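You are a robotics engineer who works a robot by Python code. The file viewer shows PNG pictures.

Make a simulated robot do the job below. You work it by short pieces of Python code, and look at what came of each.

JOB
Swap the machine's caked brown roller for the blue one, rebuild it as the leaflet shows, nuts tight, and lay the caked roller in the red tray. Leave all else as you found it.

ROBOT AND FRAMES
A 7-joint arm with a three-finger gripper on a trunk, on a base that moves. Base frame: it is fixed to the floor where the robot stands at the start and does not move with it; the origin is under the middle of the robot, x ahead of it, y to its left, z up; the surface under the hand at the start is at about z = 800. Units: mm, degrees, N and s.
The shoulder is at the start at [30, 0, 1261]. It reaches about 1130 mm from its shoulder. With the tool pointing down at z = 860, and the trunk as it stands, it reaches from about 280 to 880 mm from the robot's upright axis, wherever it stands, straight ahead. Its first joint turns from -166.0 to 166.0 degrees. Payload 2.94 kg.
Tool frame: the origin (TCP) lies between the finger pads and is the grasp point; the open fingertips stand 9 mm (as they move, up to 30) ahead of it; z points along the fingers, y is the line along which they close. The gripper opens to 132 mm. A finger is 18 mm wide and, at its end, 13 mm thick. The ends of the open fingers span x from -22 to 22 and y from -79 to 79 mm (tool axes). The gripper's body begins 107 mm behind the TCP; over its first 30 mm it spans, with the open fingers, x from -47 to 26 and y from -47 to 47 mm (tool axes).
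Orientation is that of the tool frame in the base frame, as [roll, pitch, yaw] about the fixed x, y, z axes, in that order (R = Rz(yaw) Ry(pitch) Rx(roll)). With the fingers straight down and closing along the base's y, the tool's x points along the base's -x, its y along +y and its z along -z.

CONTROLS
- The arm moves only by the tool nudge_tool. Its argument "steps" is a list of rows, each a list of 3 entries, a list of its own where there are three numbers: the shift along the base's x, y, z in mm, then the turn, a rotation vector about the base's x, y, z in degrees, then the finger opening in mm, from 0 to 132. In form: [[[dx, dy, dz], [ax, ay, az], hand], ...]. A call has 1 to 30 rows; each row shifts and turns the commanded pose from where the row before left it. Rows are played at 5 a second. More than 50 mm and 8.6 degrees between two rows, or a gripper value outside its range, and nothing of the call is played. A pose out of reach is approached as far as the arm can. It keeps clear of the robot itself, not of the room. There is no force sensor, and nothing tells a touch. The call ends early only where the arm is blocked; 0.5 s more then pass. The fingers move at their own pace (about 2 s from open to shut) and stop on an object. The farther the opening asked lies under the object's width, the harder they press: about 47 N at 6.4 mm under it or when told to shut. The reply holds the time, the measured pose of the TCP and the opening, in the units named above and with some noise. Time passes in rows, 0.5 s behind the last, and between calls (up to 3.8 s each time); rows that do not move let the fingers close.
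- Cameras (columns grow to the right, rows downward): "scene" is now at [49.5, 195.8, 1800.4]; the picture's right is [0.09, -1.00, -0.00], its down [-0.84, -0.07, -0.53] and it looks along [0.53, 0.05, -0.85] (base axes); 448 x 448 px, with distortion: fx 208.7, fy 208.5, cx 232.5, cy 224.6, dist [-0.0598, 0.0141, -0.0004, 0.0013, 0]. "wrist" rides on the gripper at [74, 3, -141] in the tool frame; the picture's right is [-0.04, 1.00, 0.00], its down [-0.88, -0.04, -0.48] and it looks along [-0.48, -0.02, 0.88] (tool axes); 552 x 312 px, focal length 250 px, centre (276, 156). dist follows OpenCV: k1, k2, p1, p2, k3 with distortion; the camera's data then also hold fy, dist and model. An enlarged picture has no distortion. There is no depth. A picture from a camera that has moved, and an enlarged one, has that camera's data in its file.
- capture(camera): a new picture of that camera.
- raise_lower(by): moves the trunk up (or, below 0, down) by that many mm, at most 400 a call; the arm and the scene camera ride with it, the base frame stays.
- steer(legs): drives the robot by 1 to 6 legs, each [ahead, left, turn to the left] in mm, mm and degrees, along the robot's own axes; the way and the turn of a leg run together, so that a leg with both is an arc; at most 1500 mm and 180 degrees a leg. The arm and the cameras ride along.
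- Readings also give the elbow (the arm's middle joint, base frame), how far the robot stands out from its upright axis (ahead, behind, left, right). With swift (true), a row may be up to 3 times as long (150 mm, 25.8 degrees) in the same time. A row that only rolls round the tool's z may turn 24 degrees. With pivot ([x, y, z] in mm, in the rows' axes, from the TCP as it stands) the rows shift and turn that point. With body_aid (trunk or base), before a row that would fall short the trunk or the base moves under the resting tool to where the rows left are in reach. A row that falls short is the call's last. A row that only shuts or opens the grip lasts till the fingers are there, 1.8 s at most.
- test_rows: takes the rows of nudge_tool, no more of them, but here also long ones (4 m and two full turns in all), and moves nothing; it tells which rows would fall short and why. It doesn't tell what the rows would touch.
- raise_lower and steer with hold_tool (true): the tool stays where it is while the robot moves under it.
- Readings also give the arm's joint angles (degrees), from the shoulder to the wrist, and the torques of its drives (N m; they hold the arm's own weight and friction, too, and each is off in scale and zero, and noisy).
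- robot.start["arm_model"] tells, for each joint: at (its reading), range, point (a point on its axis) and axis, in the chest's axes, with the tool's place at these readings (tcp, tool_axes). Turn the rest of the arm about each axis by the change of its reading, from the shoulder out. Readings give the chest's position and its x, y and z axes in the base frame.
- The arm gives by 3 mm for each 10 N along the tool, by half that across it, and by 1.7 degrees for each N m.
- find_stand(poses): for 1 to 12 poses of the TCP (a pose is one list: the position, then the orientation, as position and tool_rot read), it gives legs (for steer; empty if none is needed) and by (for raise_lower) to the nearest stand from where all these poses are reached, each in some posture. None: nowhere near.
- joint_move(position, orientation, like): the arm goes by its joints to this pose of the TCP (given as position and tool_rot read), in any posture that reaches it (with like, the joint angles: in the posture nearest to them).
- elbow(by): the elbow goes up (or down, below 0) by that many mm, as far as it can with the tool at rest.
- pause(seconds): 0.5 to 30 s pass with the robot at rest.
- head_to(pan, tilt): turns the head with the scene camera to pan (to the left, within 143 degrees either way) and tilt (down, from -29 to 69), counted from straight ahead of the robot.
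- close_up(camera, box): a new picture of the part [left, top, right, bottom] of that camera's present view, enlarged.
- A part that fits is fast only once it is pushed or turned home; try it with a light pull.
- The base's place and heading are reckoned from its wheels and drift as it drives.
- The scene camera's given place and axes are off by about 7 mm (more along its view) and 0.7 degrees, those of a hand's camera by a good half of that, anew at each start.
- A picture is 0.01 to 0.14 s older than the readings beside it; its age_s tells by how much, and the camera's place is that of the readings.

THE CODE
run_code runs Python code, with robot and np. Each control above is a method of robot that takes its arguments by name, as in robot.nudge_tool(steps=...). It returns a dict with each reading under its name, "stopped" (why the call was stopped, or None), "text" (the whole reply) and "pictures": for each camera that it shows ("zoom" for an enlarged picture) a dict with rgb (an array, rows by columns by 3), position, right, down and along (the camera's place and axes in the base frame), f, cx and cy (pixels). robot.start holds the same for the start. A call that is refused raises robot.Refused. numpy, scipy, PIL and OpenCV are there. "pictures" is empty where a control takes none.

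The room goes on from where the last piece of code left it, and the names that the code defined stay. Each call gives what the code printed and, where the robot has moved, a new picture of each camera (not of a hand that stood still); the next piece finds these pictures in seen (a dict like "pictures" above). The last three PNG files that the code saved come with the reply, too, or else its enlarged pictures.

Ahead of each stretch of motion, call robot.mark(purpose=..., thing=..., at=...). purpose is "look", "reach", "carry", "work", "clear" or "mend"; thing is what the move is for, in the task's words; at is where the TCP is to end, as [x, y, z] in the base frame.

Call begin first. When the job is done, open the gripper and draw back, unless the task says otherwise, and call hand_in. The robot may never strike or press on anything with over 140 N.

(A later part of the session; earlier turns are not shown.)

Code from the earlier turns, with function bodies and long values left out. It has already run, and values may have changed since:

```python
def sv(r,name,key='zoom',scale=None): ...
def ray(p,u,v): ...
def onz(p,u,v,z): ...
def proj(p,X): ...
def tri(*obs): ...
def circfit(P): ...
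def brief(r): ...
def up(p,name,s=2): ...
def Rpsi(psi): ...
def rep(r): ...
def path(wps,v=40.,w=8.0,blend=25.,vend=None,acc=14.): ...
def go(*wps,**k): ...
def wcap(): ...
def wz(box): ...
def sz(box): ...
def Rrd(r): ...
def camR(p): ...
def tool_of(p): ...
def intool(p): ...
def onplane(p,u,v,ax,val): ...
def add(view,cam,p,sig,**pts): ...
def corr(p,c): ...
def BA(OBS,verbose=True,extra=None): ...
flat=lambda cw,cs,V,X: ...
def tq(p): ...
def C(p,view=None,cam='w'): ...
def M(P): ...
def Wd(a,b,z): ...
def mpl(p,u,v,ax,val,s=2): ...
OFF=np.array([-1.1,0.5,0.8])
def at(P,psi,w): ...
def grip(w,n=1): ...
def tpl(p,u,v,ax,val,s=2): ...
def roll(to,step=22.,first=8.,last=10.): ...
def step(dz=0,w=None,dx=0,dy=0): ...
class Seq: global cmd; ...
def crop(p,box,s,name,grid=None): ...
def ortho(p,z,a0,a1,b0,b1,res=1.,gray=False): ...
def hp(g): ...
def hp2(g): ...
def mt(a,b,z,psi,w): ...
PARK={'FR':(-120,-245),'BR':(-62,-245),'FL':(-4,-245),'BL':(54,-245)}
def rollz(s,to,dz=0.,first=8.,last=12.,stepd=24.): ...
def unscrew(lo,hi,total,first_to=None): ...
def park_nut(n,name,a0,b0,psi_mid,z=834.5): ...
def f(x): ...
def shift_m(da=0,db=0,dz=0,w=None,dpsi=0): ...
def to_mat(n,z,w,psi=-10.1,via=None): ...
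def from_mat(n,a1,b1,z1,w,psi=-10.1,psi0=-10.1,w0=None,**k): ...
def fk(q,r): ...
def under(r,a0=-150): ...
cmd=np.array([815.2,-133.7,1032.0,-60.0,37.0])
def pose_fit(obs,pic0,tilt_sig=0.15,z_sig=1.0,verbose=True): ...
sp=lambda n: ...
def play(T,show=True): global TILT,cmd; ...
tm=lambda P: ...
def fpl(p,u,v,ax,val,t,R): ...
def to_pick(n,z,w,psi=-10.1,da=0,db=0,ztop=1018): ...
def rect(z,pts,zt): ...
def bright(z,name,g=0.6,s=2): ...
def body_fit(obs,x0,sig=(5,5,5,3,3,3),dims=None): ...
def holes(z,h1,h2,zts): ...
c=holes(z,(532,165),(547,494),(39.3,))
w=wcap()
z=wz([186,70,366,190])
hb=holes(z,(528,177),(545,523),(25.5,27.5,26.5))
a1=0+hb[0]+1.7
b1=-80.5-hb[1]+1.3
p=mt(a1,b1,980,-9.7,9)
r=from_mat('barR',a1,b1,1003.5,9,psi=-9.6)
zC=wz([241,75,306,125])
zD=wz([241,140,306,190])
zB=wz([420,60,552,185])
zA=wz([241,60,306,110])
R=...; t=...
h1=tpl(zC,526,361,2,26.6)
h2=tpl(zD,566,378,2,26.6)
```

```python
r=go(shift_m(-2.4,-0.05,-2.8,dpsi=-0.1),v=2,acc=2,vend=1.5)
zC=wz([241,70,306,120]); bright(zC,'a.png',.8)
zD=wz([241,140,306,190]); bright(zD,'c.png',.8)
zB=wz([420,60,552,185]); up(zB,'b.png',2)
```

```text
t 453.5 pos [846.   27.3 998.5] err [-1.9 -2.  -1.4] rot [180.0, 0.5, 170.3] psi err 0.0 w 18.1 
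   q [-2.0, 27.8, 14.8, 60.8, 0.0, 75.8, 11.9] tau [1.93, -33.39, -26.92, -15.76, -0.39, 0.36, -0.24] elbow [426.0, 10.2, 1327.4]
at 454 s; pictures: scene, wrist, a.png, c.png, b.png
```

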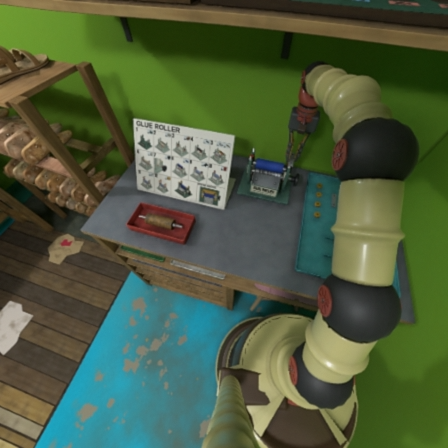

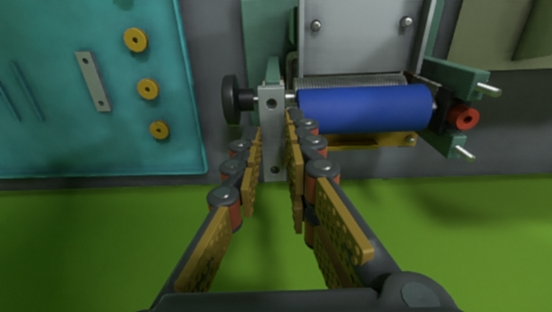

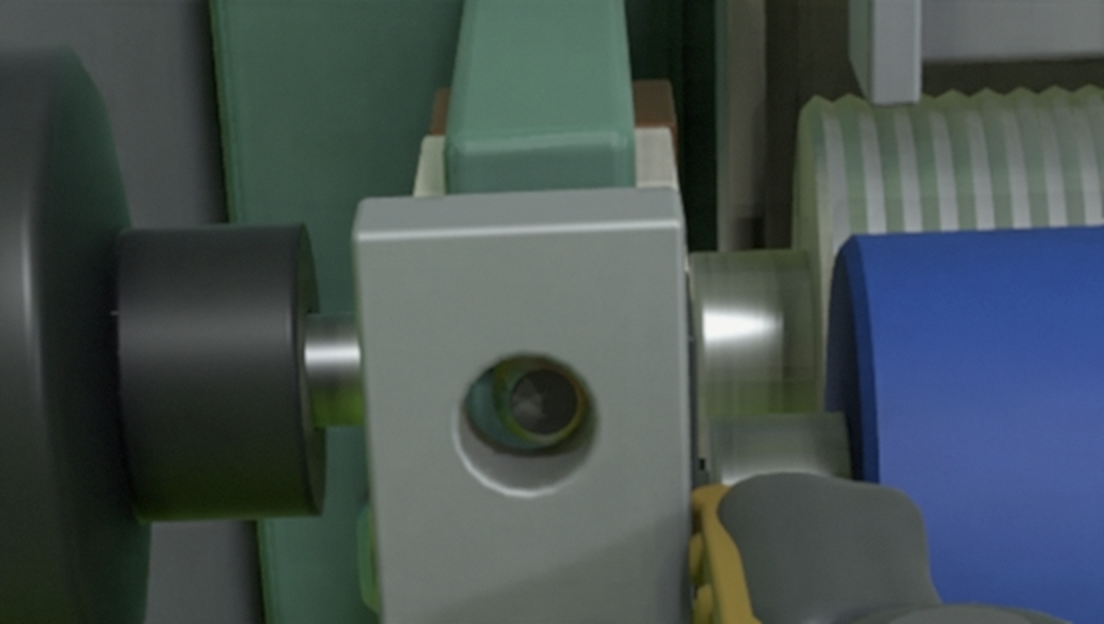

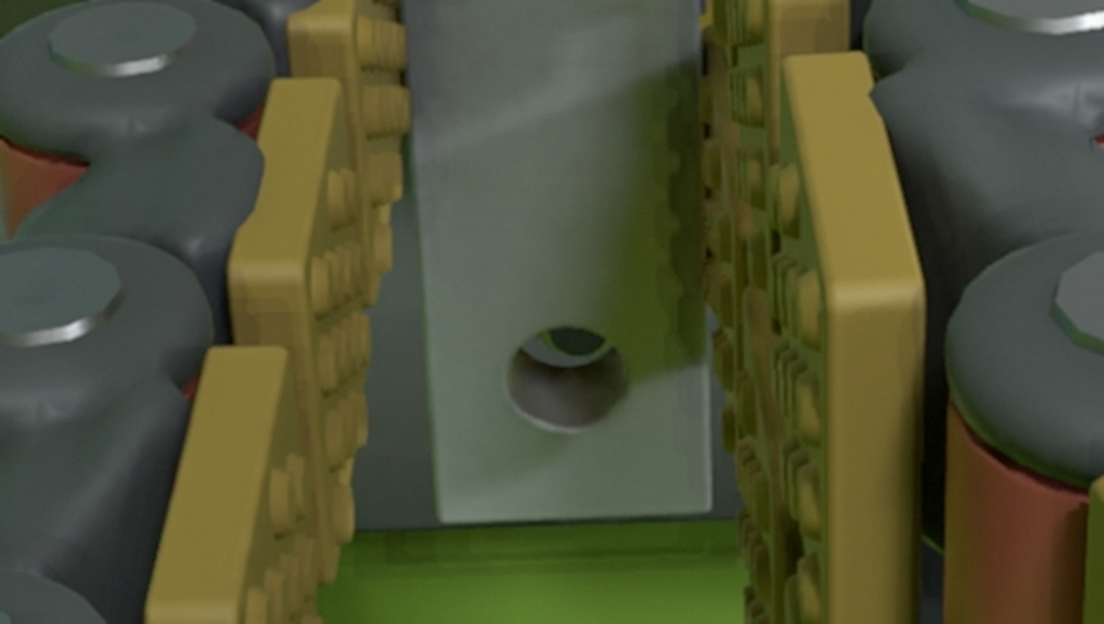

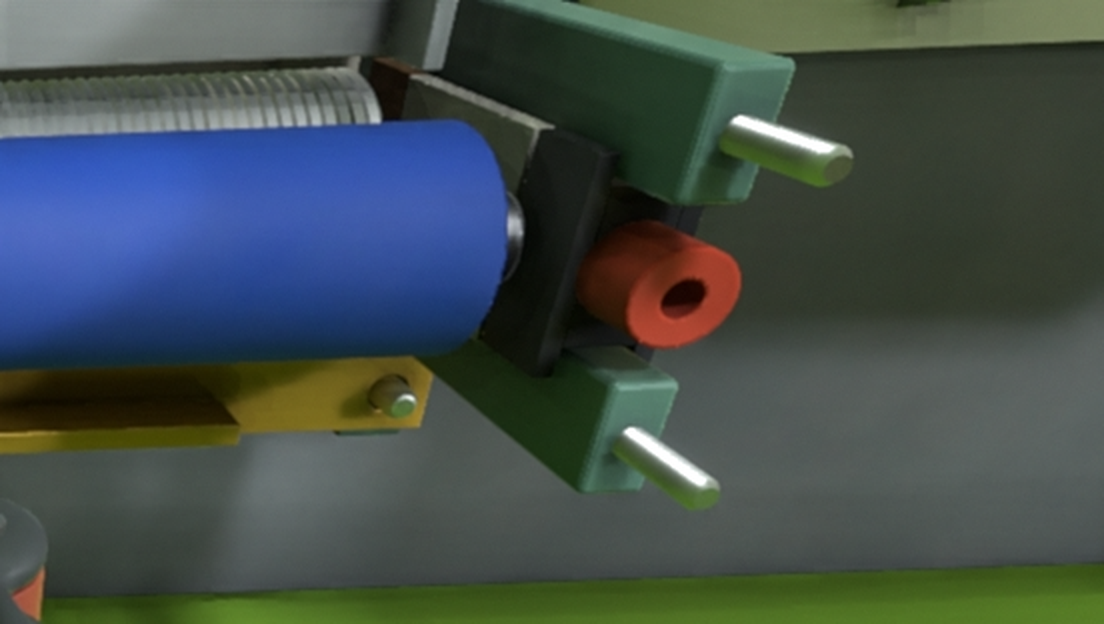

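```python
t,R=pose_fit([(zC,544,402,sp('FR')),(zD,578,332,sp('BR')),(zB,838,169,sp('FL')),(zB,706,498,sp('BL'))],zC)
for h in (h1,h2): print('hole bottom',t+R@(h+[0,0,7]))
```

```text
tool [ -1.03 -81.02 998.56] corr [-0.11 -0.65  0.34  0.02 -0.02 -0.07] res [-0.2 -0.1  0.2  0.1 -0.  -0.1 -0.   0.3] rot [ 179.92    0.35 -179.55]
hole bottom [-28.16 -81.43 964.79]
hole bottom [ 26.02 -81.3  965.12]
at 454 s; pictures: none, as the robot has not moved
```

```python
r=play([shift_m(0.8,0.7,0),shift_m(0.8,0.7,-0.6),shift_m(0.8,0.7,-2),shift_m(0.8,0.7,-4),shift_m(0.8,0.7,-5.5)])
zC=wz([241,70,306,120]); bright(zC,'a.png',.8)
zD=wz([241,140,306,190]); bright(zD,'c.png',.8)
```

```text
t 454.9 pos [847.8  27.1 994.5] err [-1.1 -2.8  0.1] rot [180.0, 0.4, 170.3] psi err 0.0 w 18.1 
   q [-2.1, 28.0, 15.0, 60.9, -0.1, 75.3, 11.9] tau [1.04, -33.52, -27.23, -16.14, -0.13, 0.17, -0.24] elbow [426.3, 11.5, 1326.2]
at 455 s; pictures: scene, wrist, a.png, c.png
```

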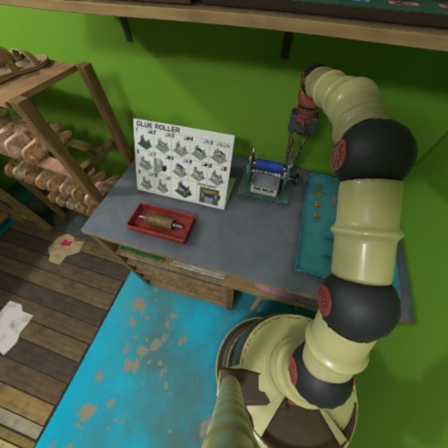

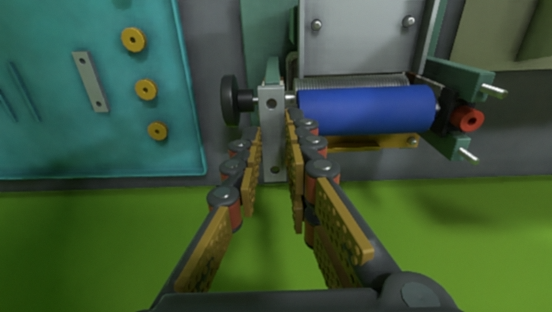

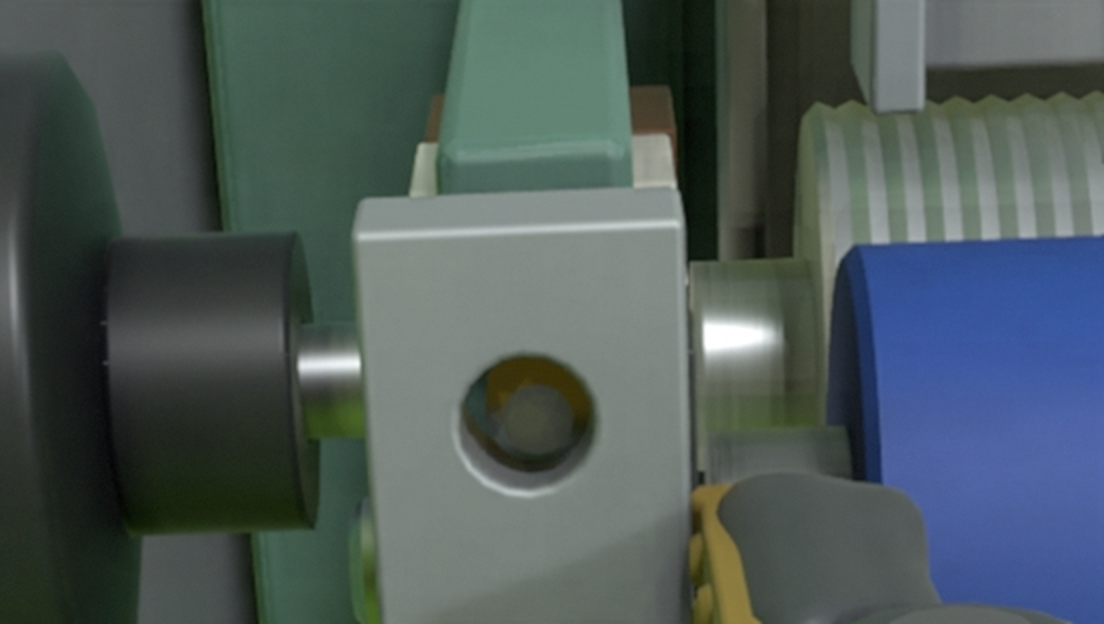

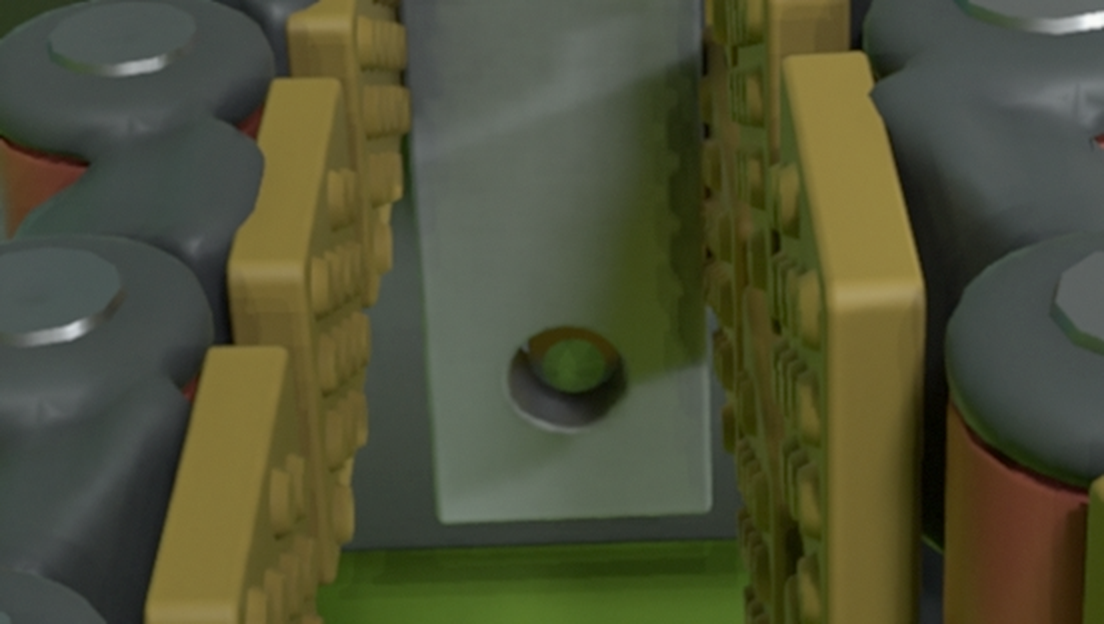

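```python
t,R=pose_fit([(zC,535,419,sp('FR')),(zD,574,364,sp('BR'))],zC)
bot=t+R@((h1+h2)/2+[0,0,7]);print(bot)
r=go(shift_m(float(np.clip(-bot[0]*.6,-.4,.4)),float(np.clip((-80.5-bot[1])*.6,-.4,.4)),944.6-bot[2]),v=4,acc=3,vend=1.5)
zC=wz([241,70,306,130]); bright(zC,'a.png',.8)
zD=wz([241,145,306,195]); bright(zD,'c.png',.8)
s=sz([278,150,302,190]); up(s,'b.png',2)
```

```text
tool [ -0.57 -80.56 993.81] corr [ 0.85 -0.36  0.18 -0.   -0.01 -0.25] res [ 0.1 -0.  -0.1  0.1] rot [-179.92    0.41 -179.69]
[ -0.58 -81.   960.21]
t 456.2 pos [847.6  28.4 979.5] err [-1.6 -1.7  0.7] rot [180.0, 0.4, 170.3] psi err 0.0 w 18.1 
   q [-2.1, 28.2, 15.8, 61.5, 0.0, 73.9, 11.9] tau [1.59, -31.39, -26.56, -15.76, -0.16, 0.31, -0.3] elbow [433.3, 11.8, 1326.6]
at 456 s; pictures: scene, wrist, a.png, c.png, b.png
```

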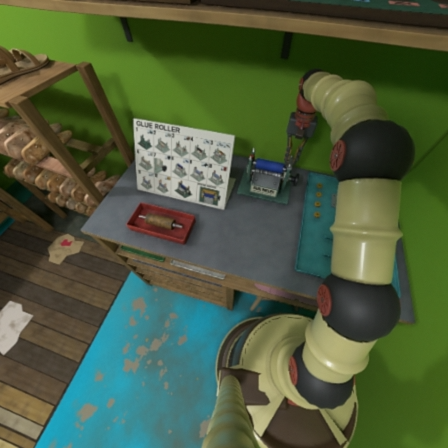

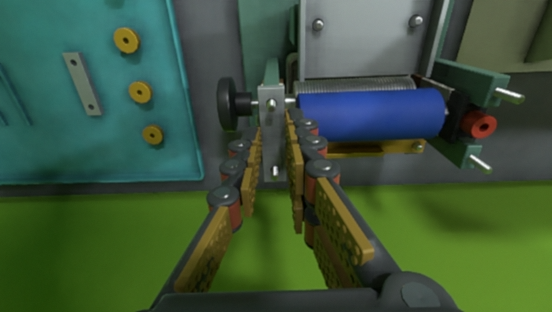

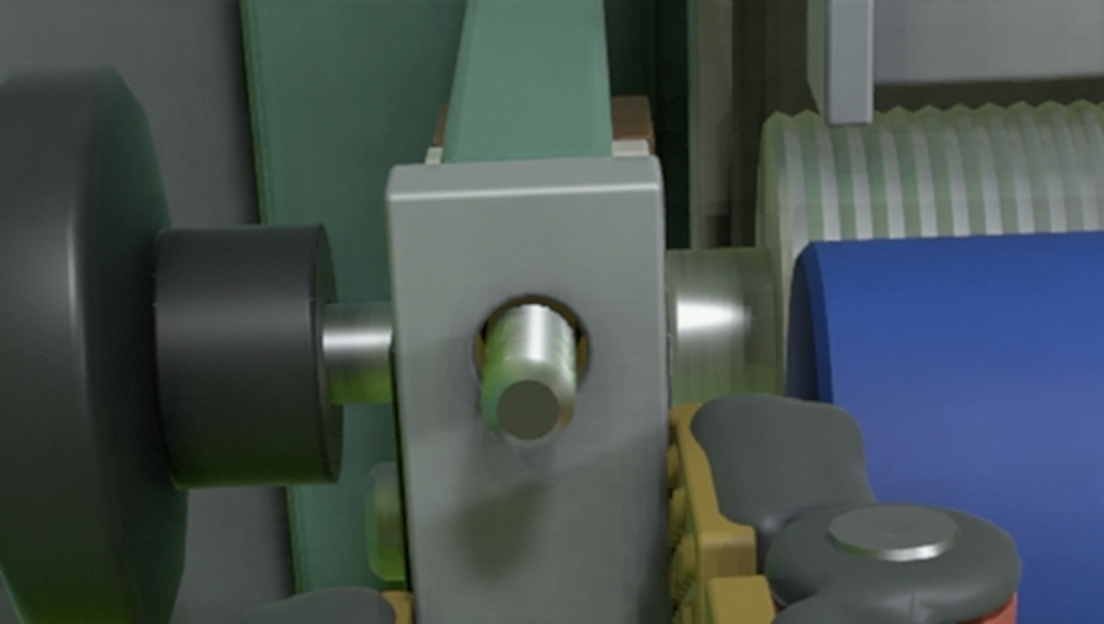

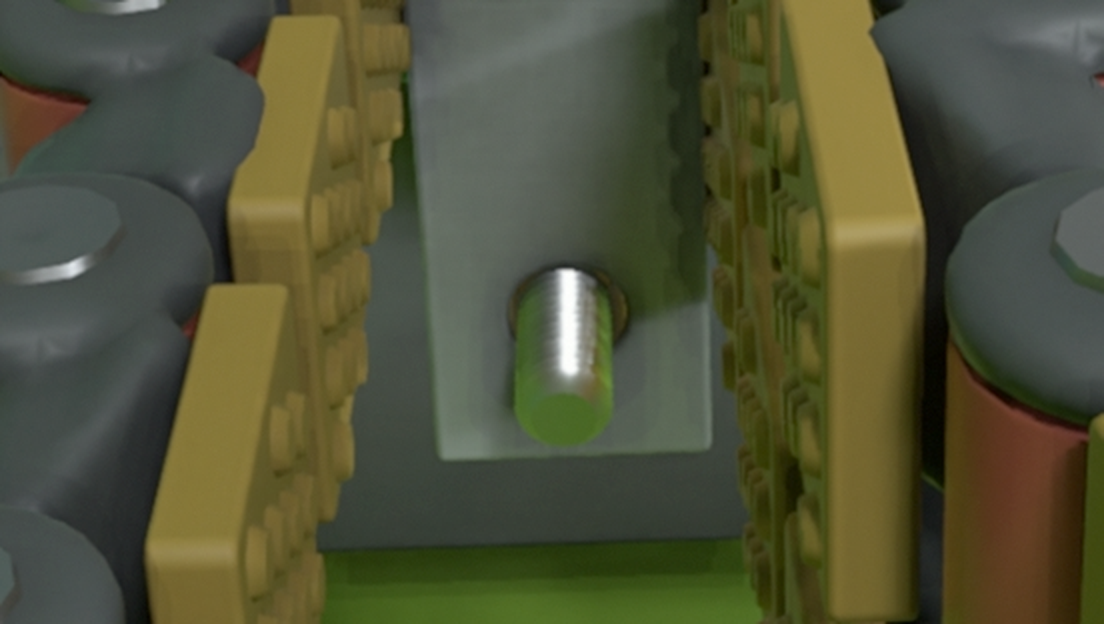

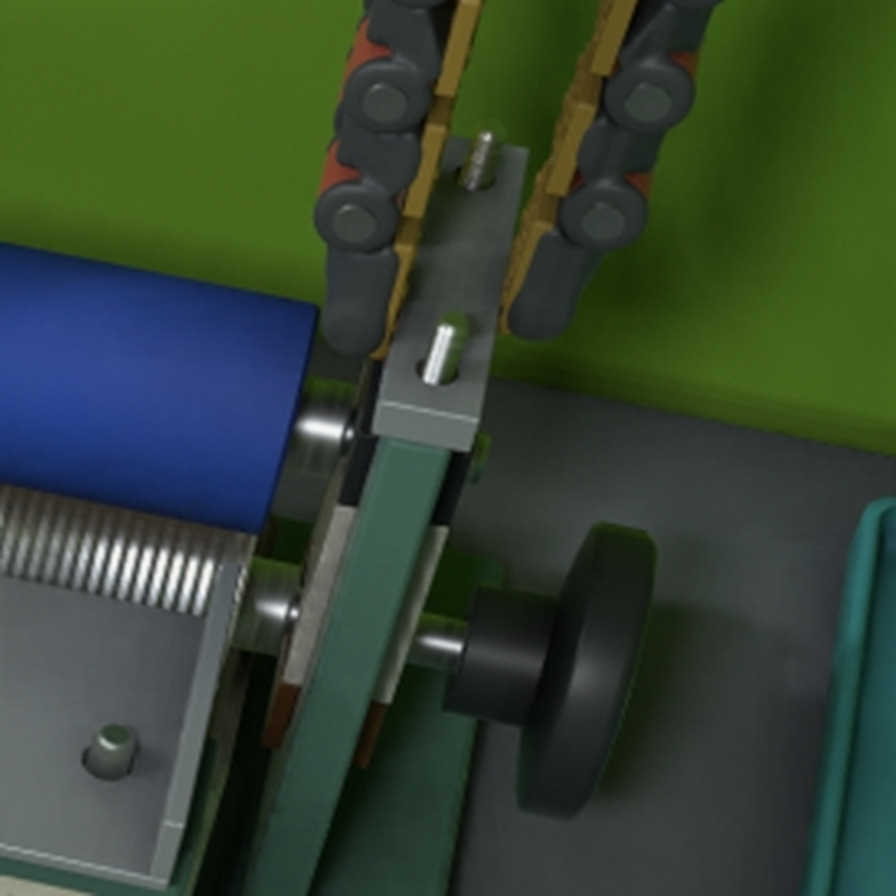

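```python
p=shift_m(dz=26,w=28)
robot.mark(purpose="clear",thing="bar (right)",at=[float(x) for x in p[:3]])
r=Seq().grip(28).go(p,acc=7,vend=10).play()
zE=wz([226,70,326,185]); bright(zE,'b.png',.8)
a,b=-11.5,-313
p=mt(a,b,837,-10.1,30)
robot.mark(purpose="reach",thing="bar (left)",at=[float(x) for x in p[:3]])
r=go(mt(1,-82,1014,-10.1,30),mt(-7,-225,1008,-10.1,30),mt(a,b,915,-10.1,30),mt(a,b,850,-10.1,30),blend=[8,70,35],vend=3,acc=9)
w=wcap(); z=wz([186,70,366,190]); bright(z,'a.png',.8); print(M(tool_of(w)[0]))
```

```text
t 457.9 pos [ 847.5   27.5 1004.6] err [-1.7 -2.6 -0.2] rot [-179.9, 0.2, 170.3] psi err 0.0 w 28.4 
   q [-2.1, 28.2, 14.3, 60.0, -0.1, 76.8, 12.0] tau [0.97, -33.33, -26.88, -15.93, -0.23, 0.15, -0.22] elbow [428.8, 12.1, 1328.7]
t 461.7 pos [ 794.8 -201.7  849.9] err [-1.3 -2.4  0.7] rot [-180.0, 0.1, 169.8] psi err -0.1 w 29.3 
   q [17.3, 27.4, 23.7, 69.8, 0.1, 58.6, -7.0] tau [1.62, -32.4, -26.91, -14.89, -0.22, 0.34, -0.3] elbow [428.8, -90.4, 1299.9]
[ -12.07 -314.71  848.5 ]
at 462 s; pictures: scene, wrist, b.png, a.png
```

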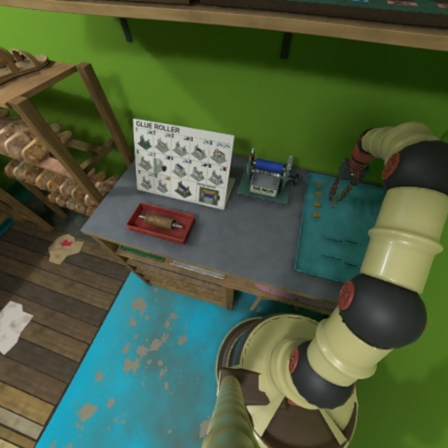

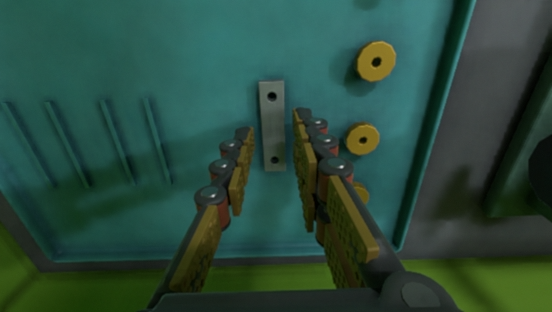

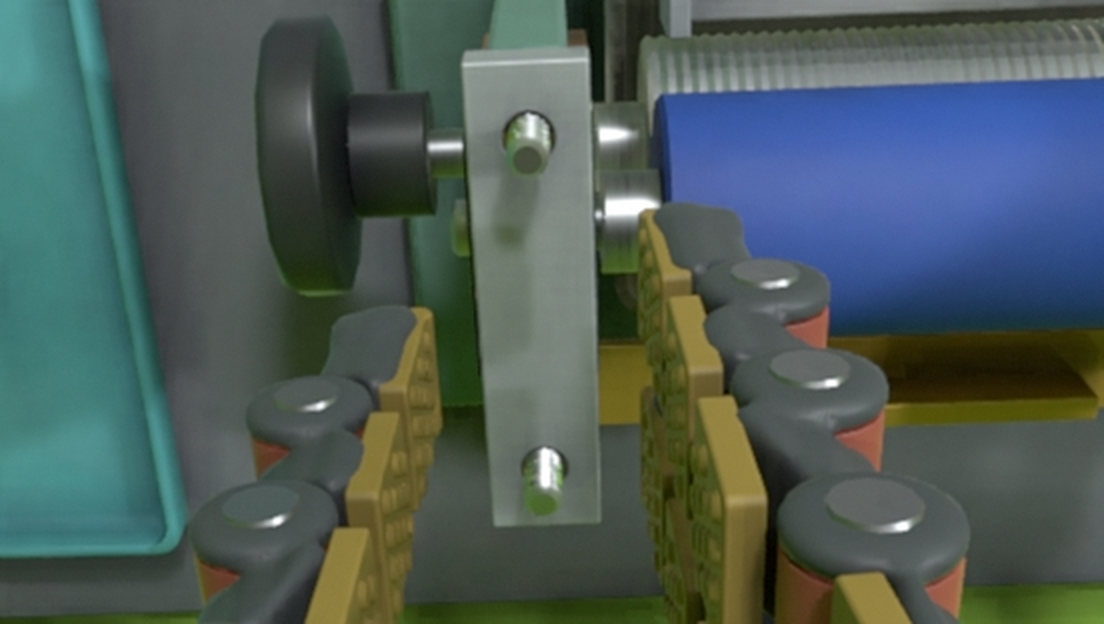

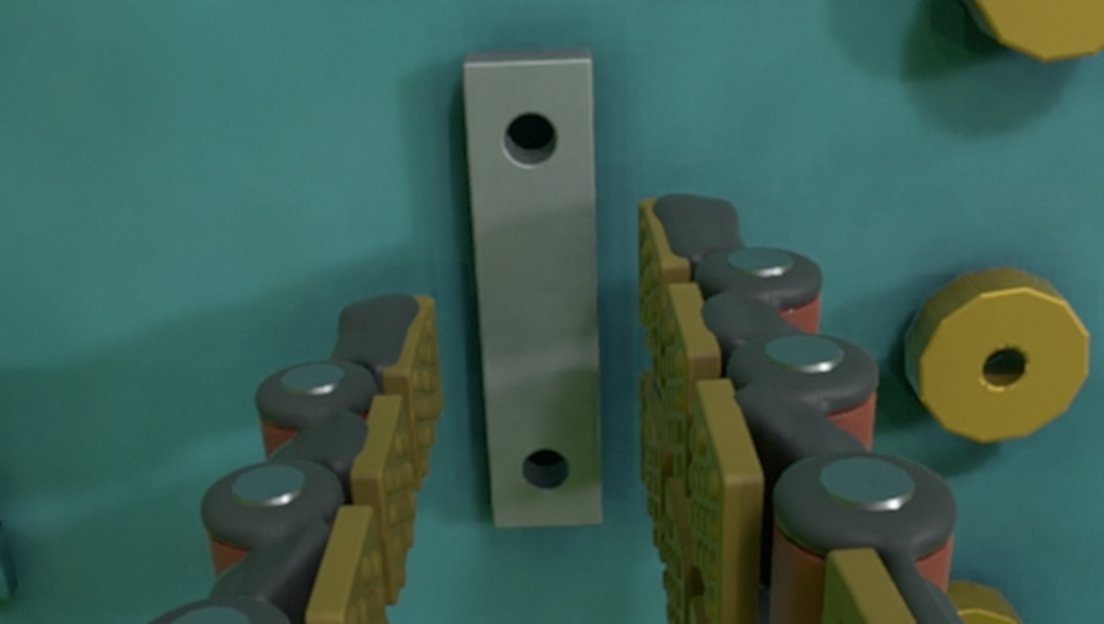

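```python
holes(z,(530,139),(545,469),(40,42))
c=holes(z,(530,139),(545,469),(41,))
p=shift_m(-c[0],c[1]+0.4,-14.3)
r=Seq().go(p,v=6,acc=4,vend=2).grip(9).play()
w=wcap(); z=wz([186,70,366,190]); bright(z,'a.png',.8); print(M(tool_of(w)[0]))
```

```text
40 c [ 1.75 -0.27 40.  ] L 53.88 ang 0.4
42 c [ 0.91 -0.32 42.  ] L 54.47 ang 0.4
41 c [ 1.33 -0.3  41.  ] L 54.18 ang 0.4
t 463.8 pos [ 793.8 -202.2  835.3] err [-1.  -3.2  0.4] rot [179.8, 0.1, 169.8] psi err -0.1 w 18.0 
   q [17.4, 27.8, 24.5, 70.3, 0.2, 57.0, -7.1] tau [1.1, -32.57, -26.72, -14.64, -0.23, 0.31, -0.25] elbow [434.5, -88.2, 1294.7]
[ -13.62 -314.41  834.4 ]
at 464 s; pictures: scene, wrist, a.png
```

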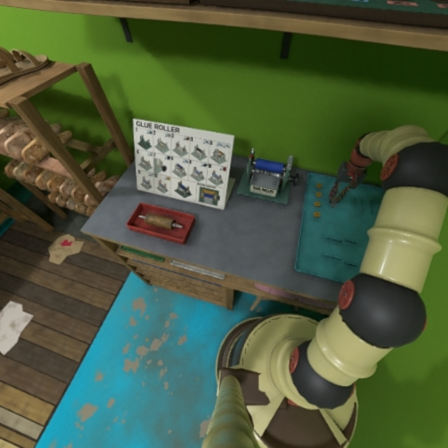

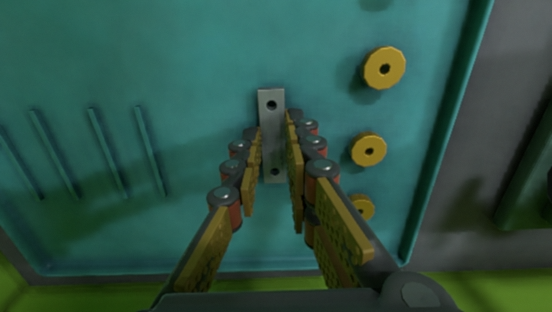

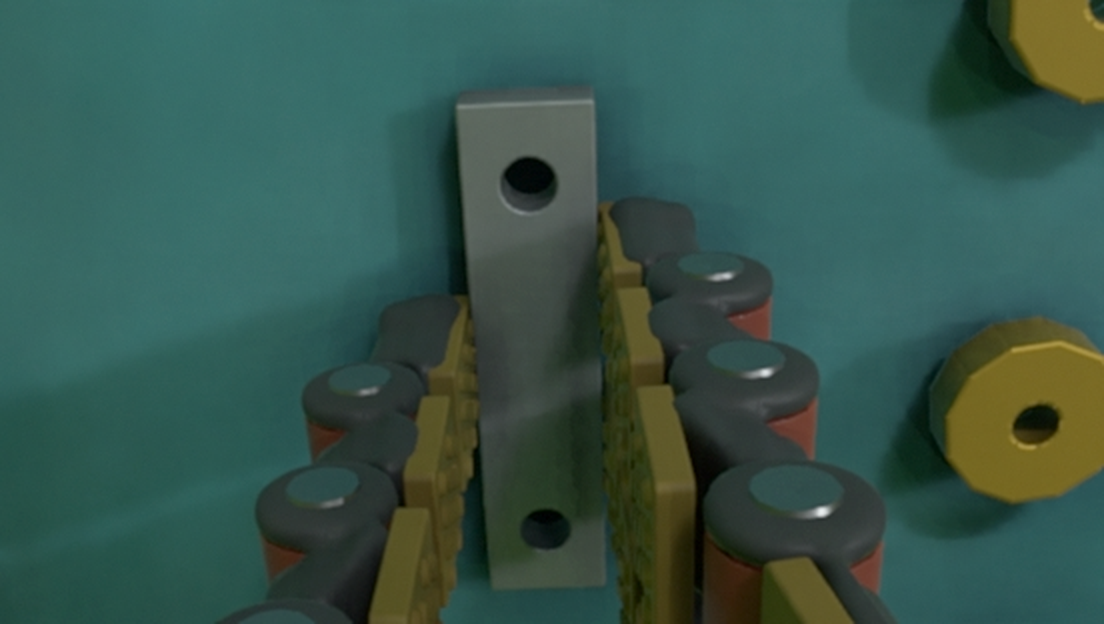

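```python
hb=holes(z,(528,185),(545,530),(25.5,27.5,26.5))
a1=0+hb[0]+0.4;b1=80.5-hb[1]+1.6
p=mt(a1,b1,980,-9.7,9)
robot.mark(purpose="carry",thing="bar (left)",at=[float(x) for x in p[:3]])
PARK['barL']=tuple(M(cmd[:3]+OFF)[:2])
r=from_mat('barL',a1,b1,1002,9,psi=-9.7); print(under(r))
zC=wz([241,70,306,120]); bright(zC,'a.png',.8)
zD=wz([241,140,306,190]); bright(zD,'c.png',.8)
zB=wz([0,70,132,195]); up(zB,'b.png',2)
```

```text
25.5 c [-0.53 -0.46 25.5 ] L 54.18 ang 0.28
27.5 c [-1.48 -0.52 27.5 ] L 54.82 ang 0.28
26.5 c [-1.01 -0.49 26.5 ] L 54.5 ang 0.28
t 467.9 pos [875.5 187.6 999. ] err [-0.7 -0.6 -2.2] rot [179.8, 0.3, 170.2] psi err -0.1 w 18.0 
   q [-14.1, 38.3, 10.0, 49.1, 0.2, 81.8, 24.0] tau [1.06, -36.24, -27.86, -16.34, -0.31, 0.14, -0.21] elbow [464.3, 83.9, 1288.3]
1292.8790258575866
at 468 s; pictures: scene, wrist, a.png, c.png, b.png
```

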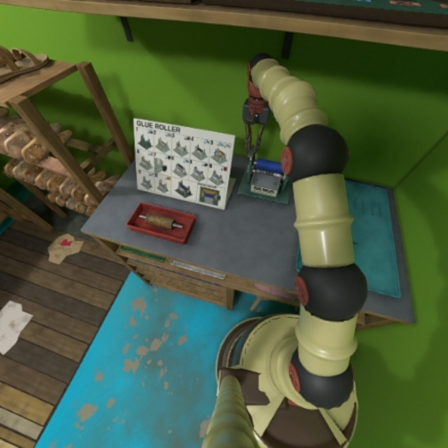

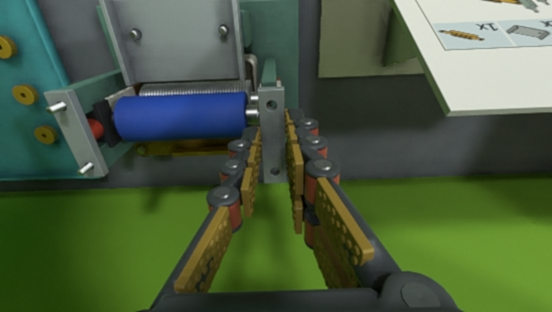

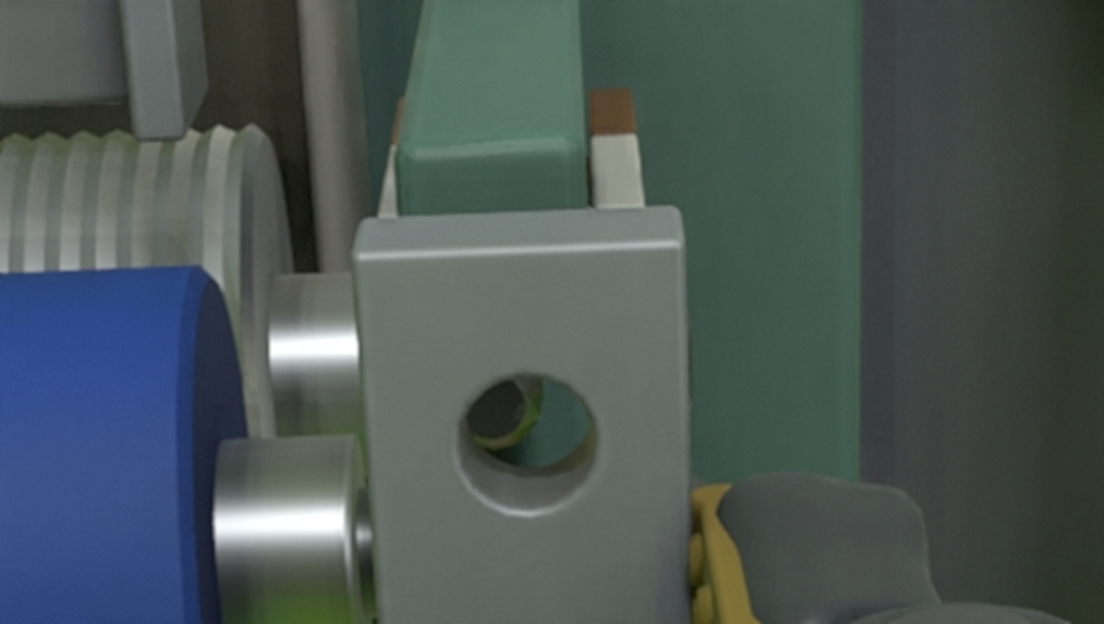

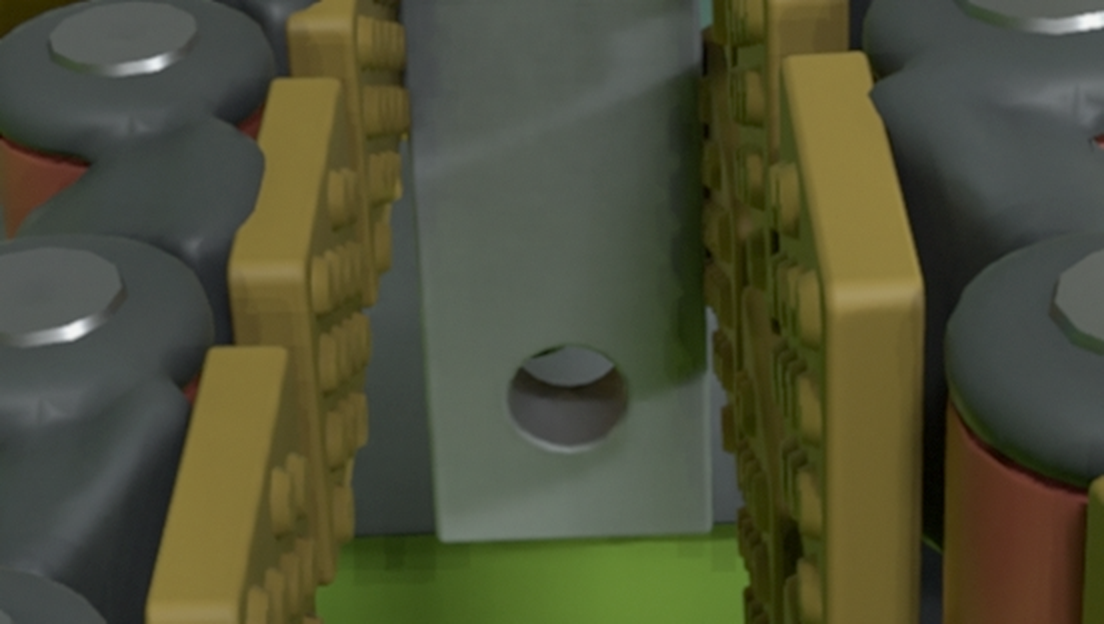

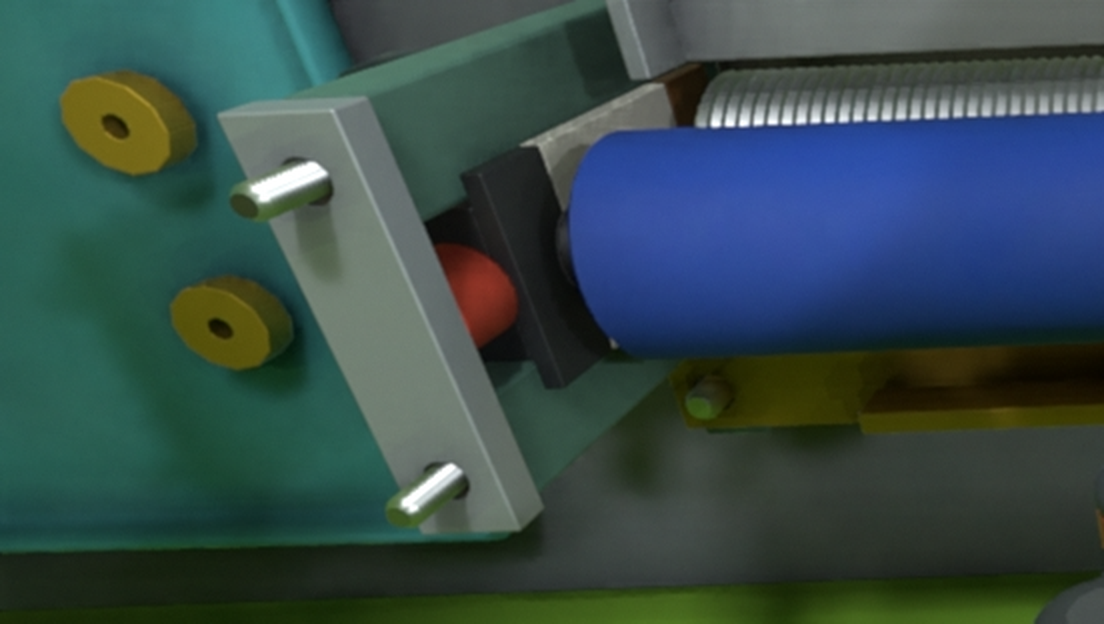

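```python
t,R=pose_fit([(zC,491,406,sp('FL')),(zB,244,206,sp('FR')),(zB,400,517,sp('BR'))],zC)
h1=tpl(zC,527,443,2,26.5);h2=tpl(zD,567,397,2,26.5);print(h1,h2,np.linalg.norm(h1-h2))
for h in (h1,h2): print('hole bottom',t+R@(h+[0,0,7]))
```

```text
tool [  -1.59   82.96 1000.08] corr [ 0.55  0.1   0.48 -0.04 -0.02 -0.02] res [ 0.  -0.   0.1 -0.  -0.3  0.2] rot [ 179.79    0.27 -179.63]
[26.25 -0.24 26.5 ] [-28.21  -0.54  26.5 ] 54.468342647632014
hole bottom [-27.68  82.67 966.45]
hole bottom [ 26.79  82.72 966.71]
at 468 s; pictures: none, as the robot has not moved
```

```python
r=go(shift_m(0.4,-2.0,-1.0),v=2,acc=2,vend=1.5)
zC=wz([241,70,306,120]); bright(zC,'a.png',.8)
zD=wz([241,140,306,190]); bright(zD,'c.png',.8)
```

```text
t 469.5 pos [875.2 183.7 998.2] err [-1.  -2.5 -2. ] rot [179.8, 0.2, 170.2] psi err -0.1 w 18.0 
   q [-13.9, 38.1, 10.1, 49.4, 0.2, 81.6, 23.7] tau [1.19, -36.76, -28.12, -16.2, -0.2, 0.19, -0.25] elbow [461.7, 77.0, 1287.3]
at 470 s; pictures: scene, wrist, a.png, c.png
```

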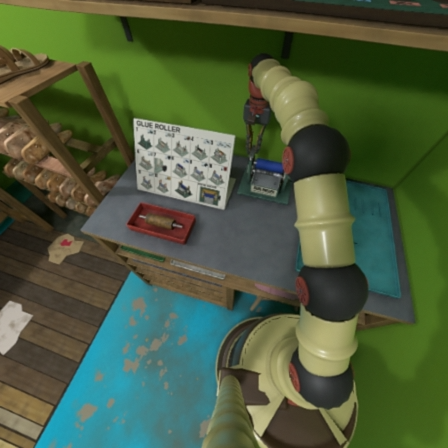

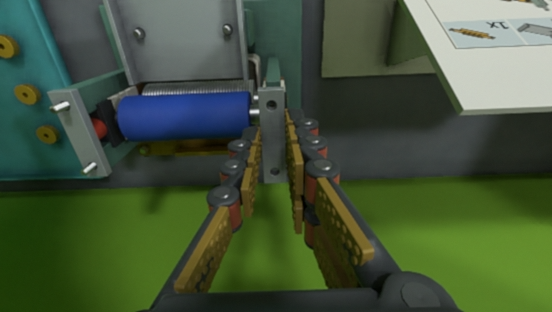

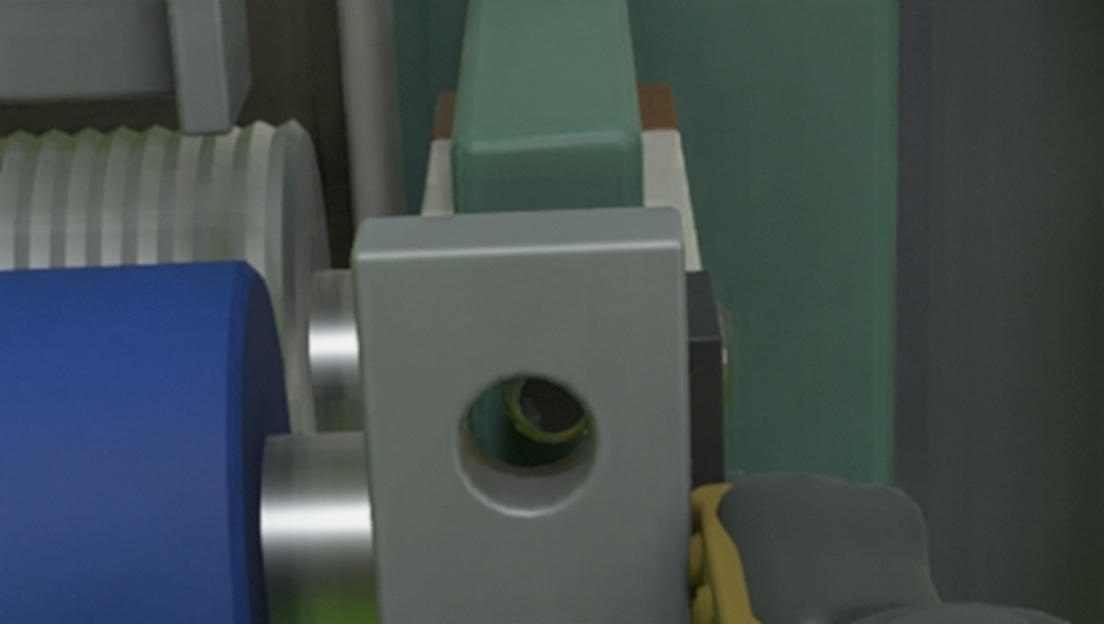

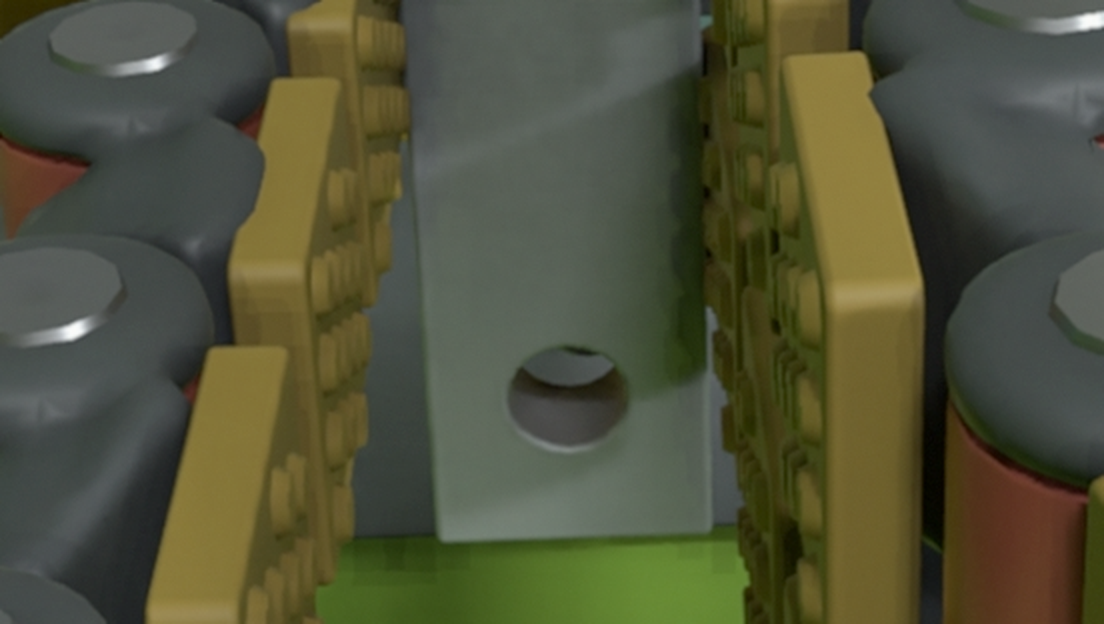

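```python
zB=wz([0,70,132,195])
t,R=pose_fit([(zC,553,400,sp('FL'))],zC,z_sig=.5)
for h in (h1,h2): print('hole bottom',t+R@(h+[0,0,7]))
r=play([shift_m(0,0.75,0),shift_m(0,0.75,-0.5),shift_m(0,0.75,-1.5),shift_m(0,0.75,-3),shift_m(0,0.75,-4.5)])
zC=wz([241,70,306,120]); bright(zC,'a.png',.8)
zD=wz([241,140,306,190]); bright(zD,'c.png',.8)
```

```text
tool [ -0.87  79.3  998.54] corr [ 1.49  0.55  0.01  0.   -0.   -0.01] res [0. 0.] rot [ 179.73    0.18 -179.61]
hole bottom [-27.01  79.04 964.95]
hole bottom [ 27.46  79.11 965.13]
t 470.8 pos [875.2 184.9 995.4] err [-1.1 -2.  -0.3] rot [179.8, 0.2, 170.2] psi err -0.1 w 18.0 
   q [-13.9, 38.2, 10.3, 49.5, 0.2, 81.3, 23.8] tau [0.99, -37.39, -28.07, -16.2, -0.17, 0.16, -0.24] elbow [460.3, 82.4, 1285.0]
at 471 s; pictures: scene, wrist, a.png, c.png
```

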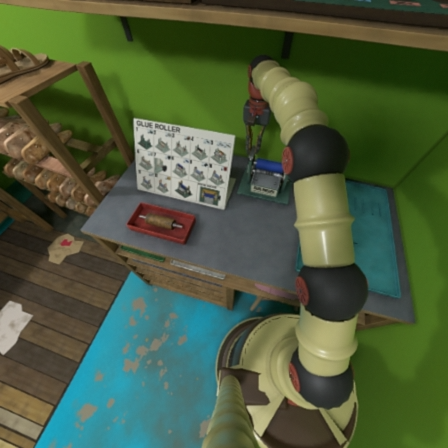

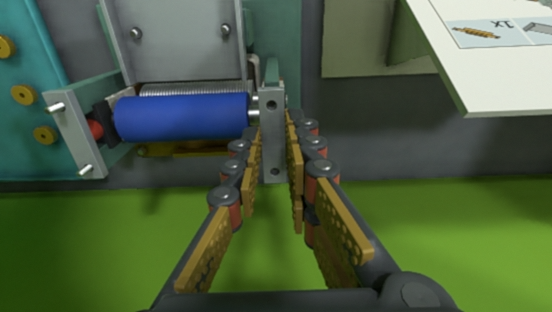

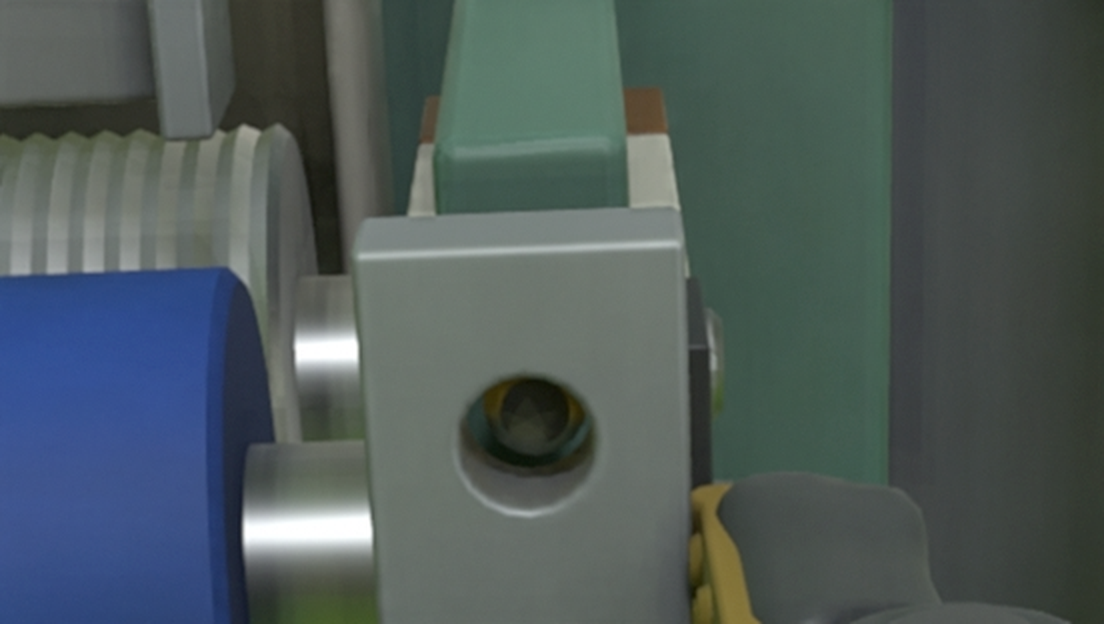

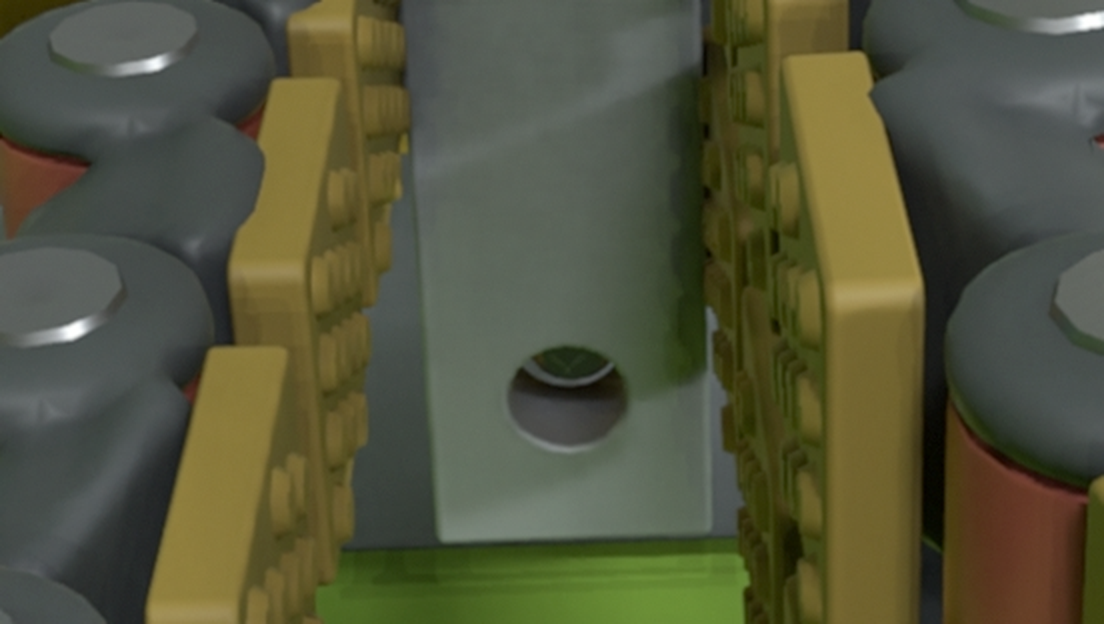

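```python
zB=wz([0,70,132,195]); up(zB,'b.png',2)
t,R=pose_fit([(zC,533,414,sp('FL')),(zD,567,349,sp('BL'))],zC,z_sig=.7)
for h in (h1,h2): print('hole bottom',t+R@(h+[0,0,7]))
print([M(tool_of(wcap())[0]).round(1) for i in range(4)])
```

```text
tool [ -0.77  80.6  996.01] corr [ 0.3   1.35  1.48  0.   -0.1   0.21] res [-0.1 -1.   0.2  1.3] rot [ 179.83    0.2  -179.42]
hole bottom [-26.9   80.19 962.42]
hole bottom [ 27.56  80.45 962.61]
[array([ -1.1,  79.2, 994.5]), array([ -1.1,  79.2, 994.5]), array([ -1.1,  79.2, 994.5]), array([ -1.1,  79.2, 994.5])]
at 471 s; pictures: b.png
```

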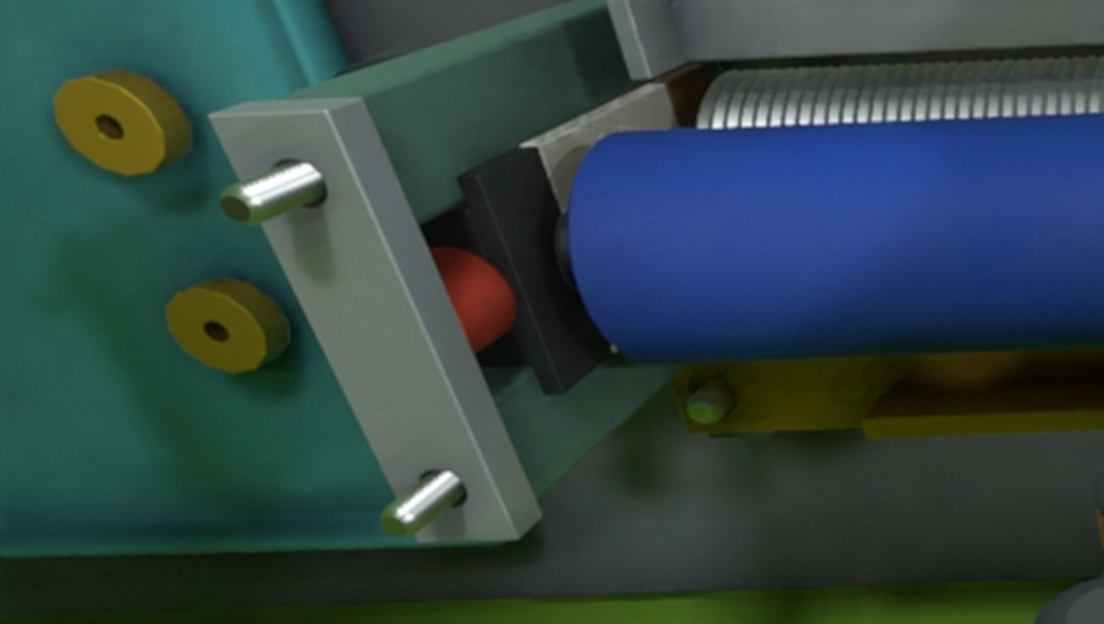

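```python
t,R=pose_fit([(zC,533,414,sp('FL')),(zB,235,210,sp('FR')),(zB,396,525,sp('BR'))],zC)
bot=t+R@((h1+h2)/2+[0,0,7]);print(bot)
r=go(shift_m(float(np.clip(-bot[0]*.5,-.3,.3)),0,944.8-bot[2]),v=4,acc=2,vend=1.5)
zC=wz([241,70,306,130]); bright(zC,'a.png',.8)
s=sz([240,145,264,185]); up(s,'b.png',2)
```

```text
tool [ -0.7   80.52 995.52] corr [ 0.37  1.28  0.99 -0.08 -0.06  0.01] res [ 0.1 -0.1  0.5 -0.4 -0.7  0.9] rot [ 179.9     0.16 -179.62]
[  0.38  80.19 962.02]
t 472.5 pos [874.7 184.9 979.4] err [-1.5 -2.1  0.9] rot [179.8, 0.3, 170.2] psi err -0.1 w 18.0 
   q [-14.0, 38.0, 11.3, 50.6, 0.1, 79.3, 23.8] tau [1.43, -37.09, -27.99, -16.01, -0.14, 0.17, -0.27] elbow [463.9, 81.6, 1281.9]
at 472 s; pictures: scene, wrist, a.png, b.png
```

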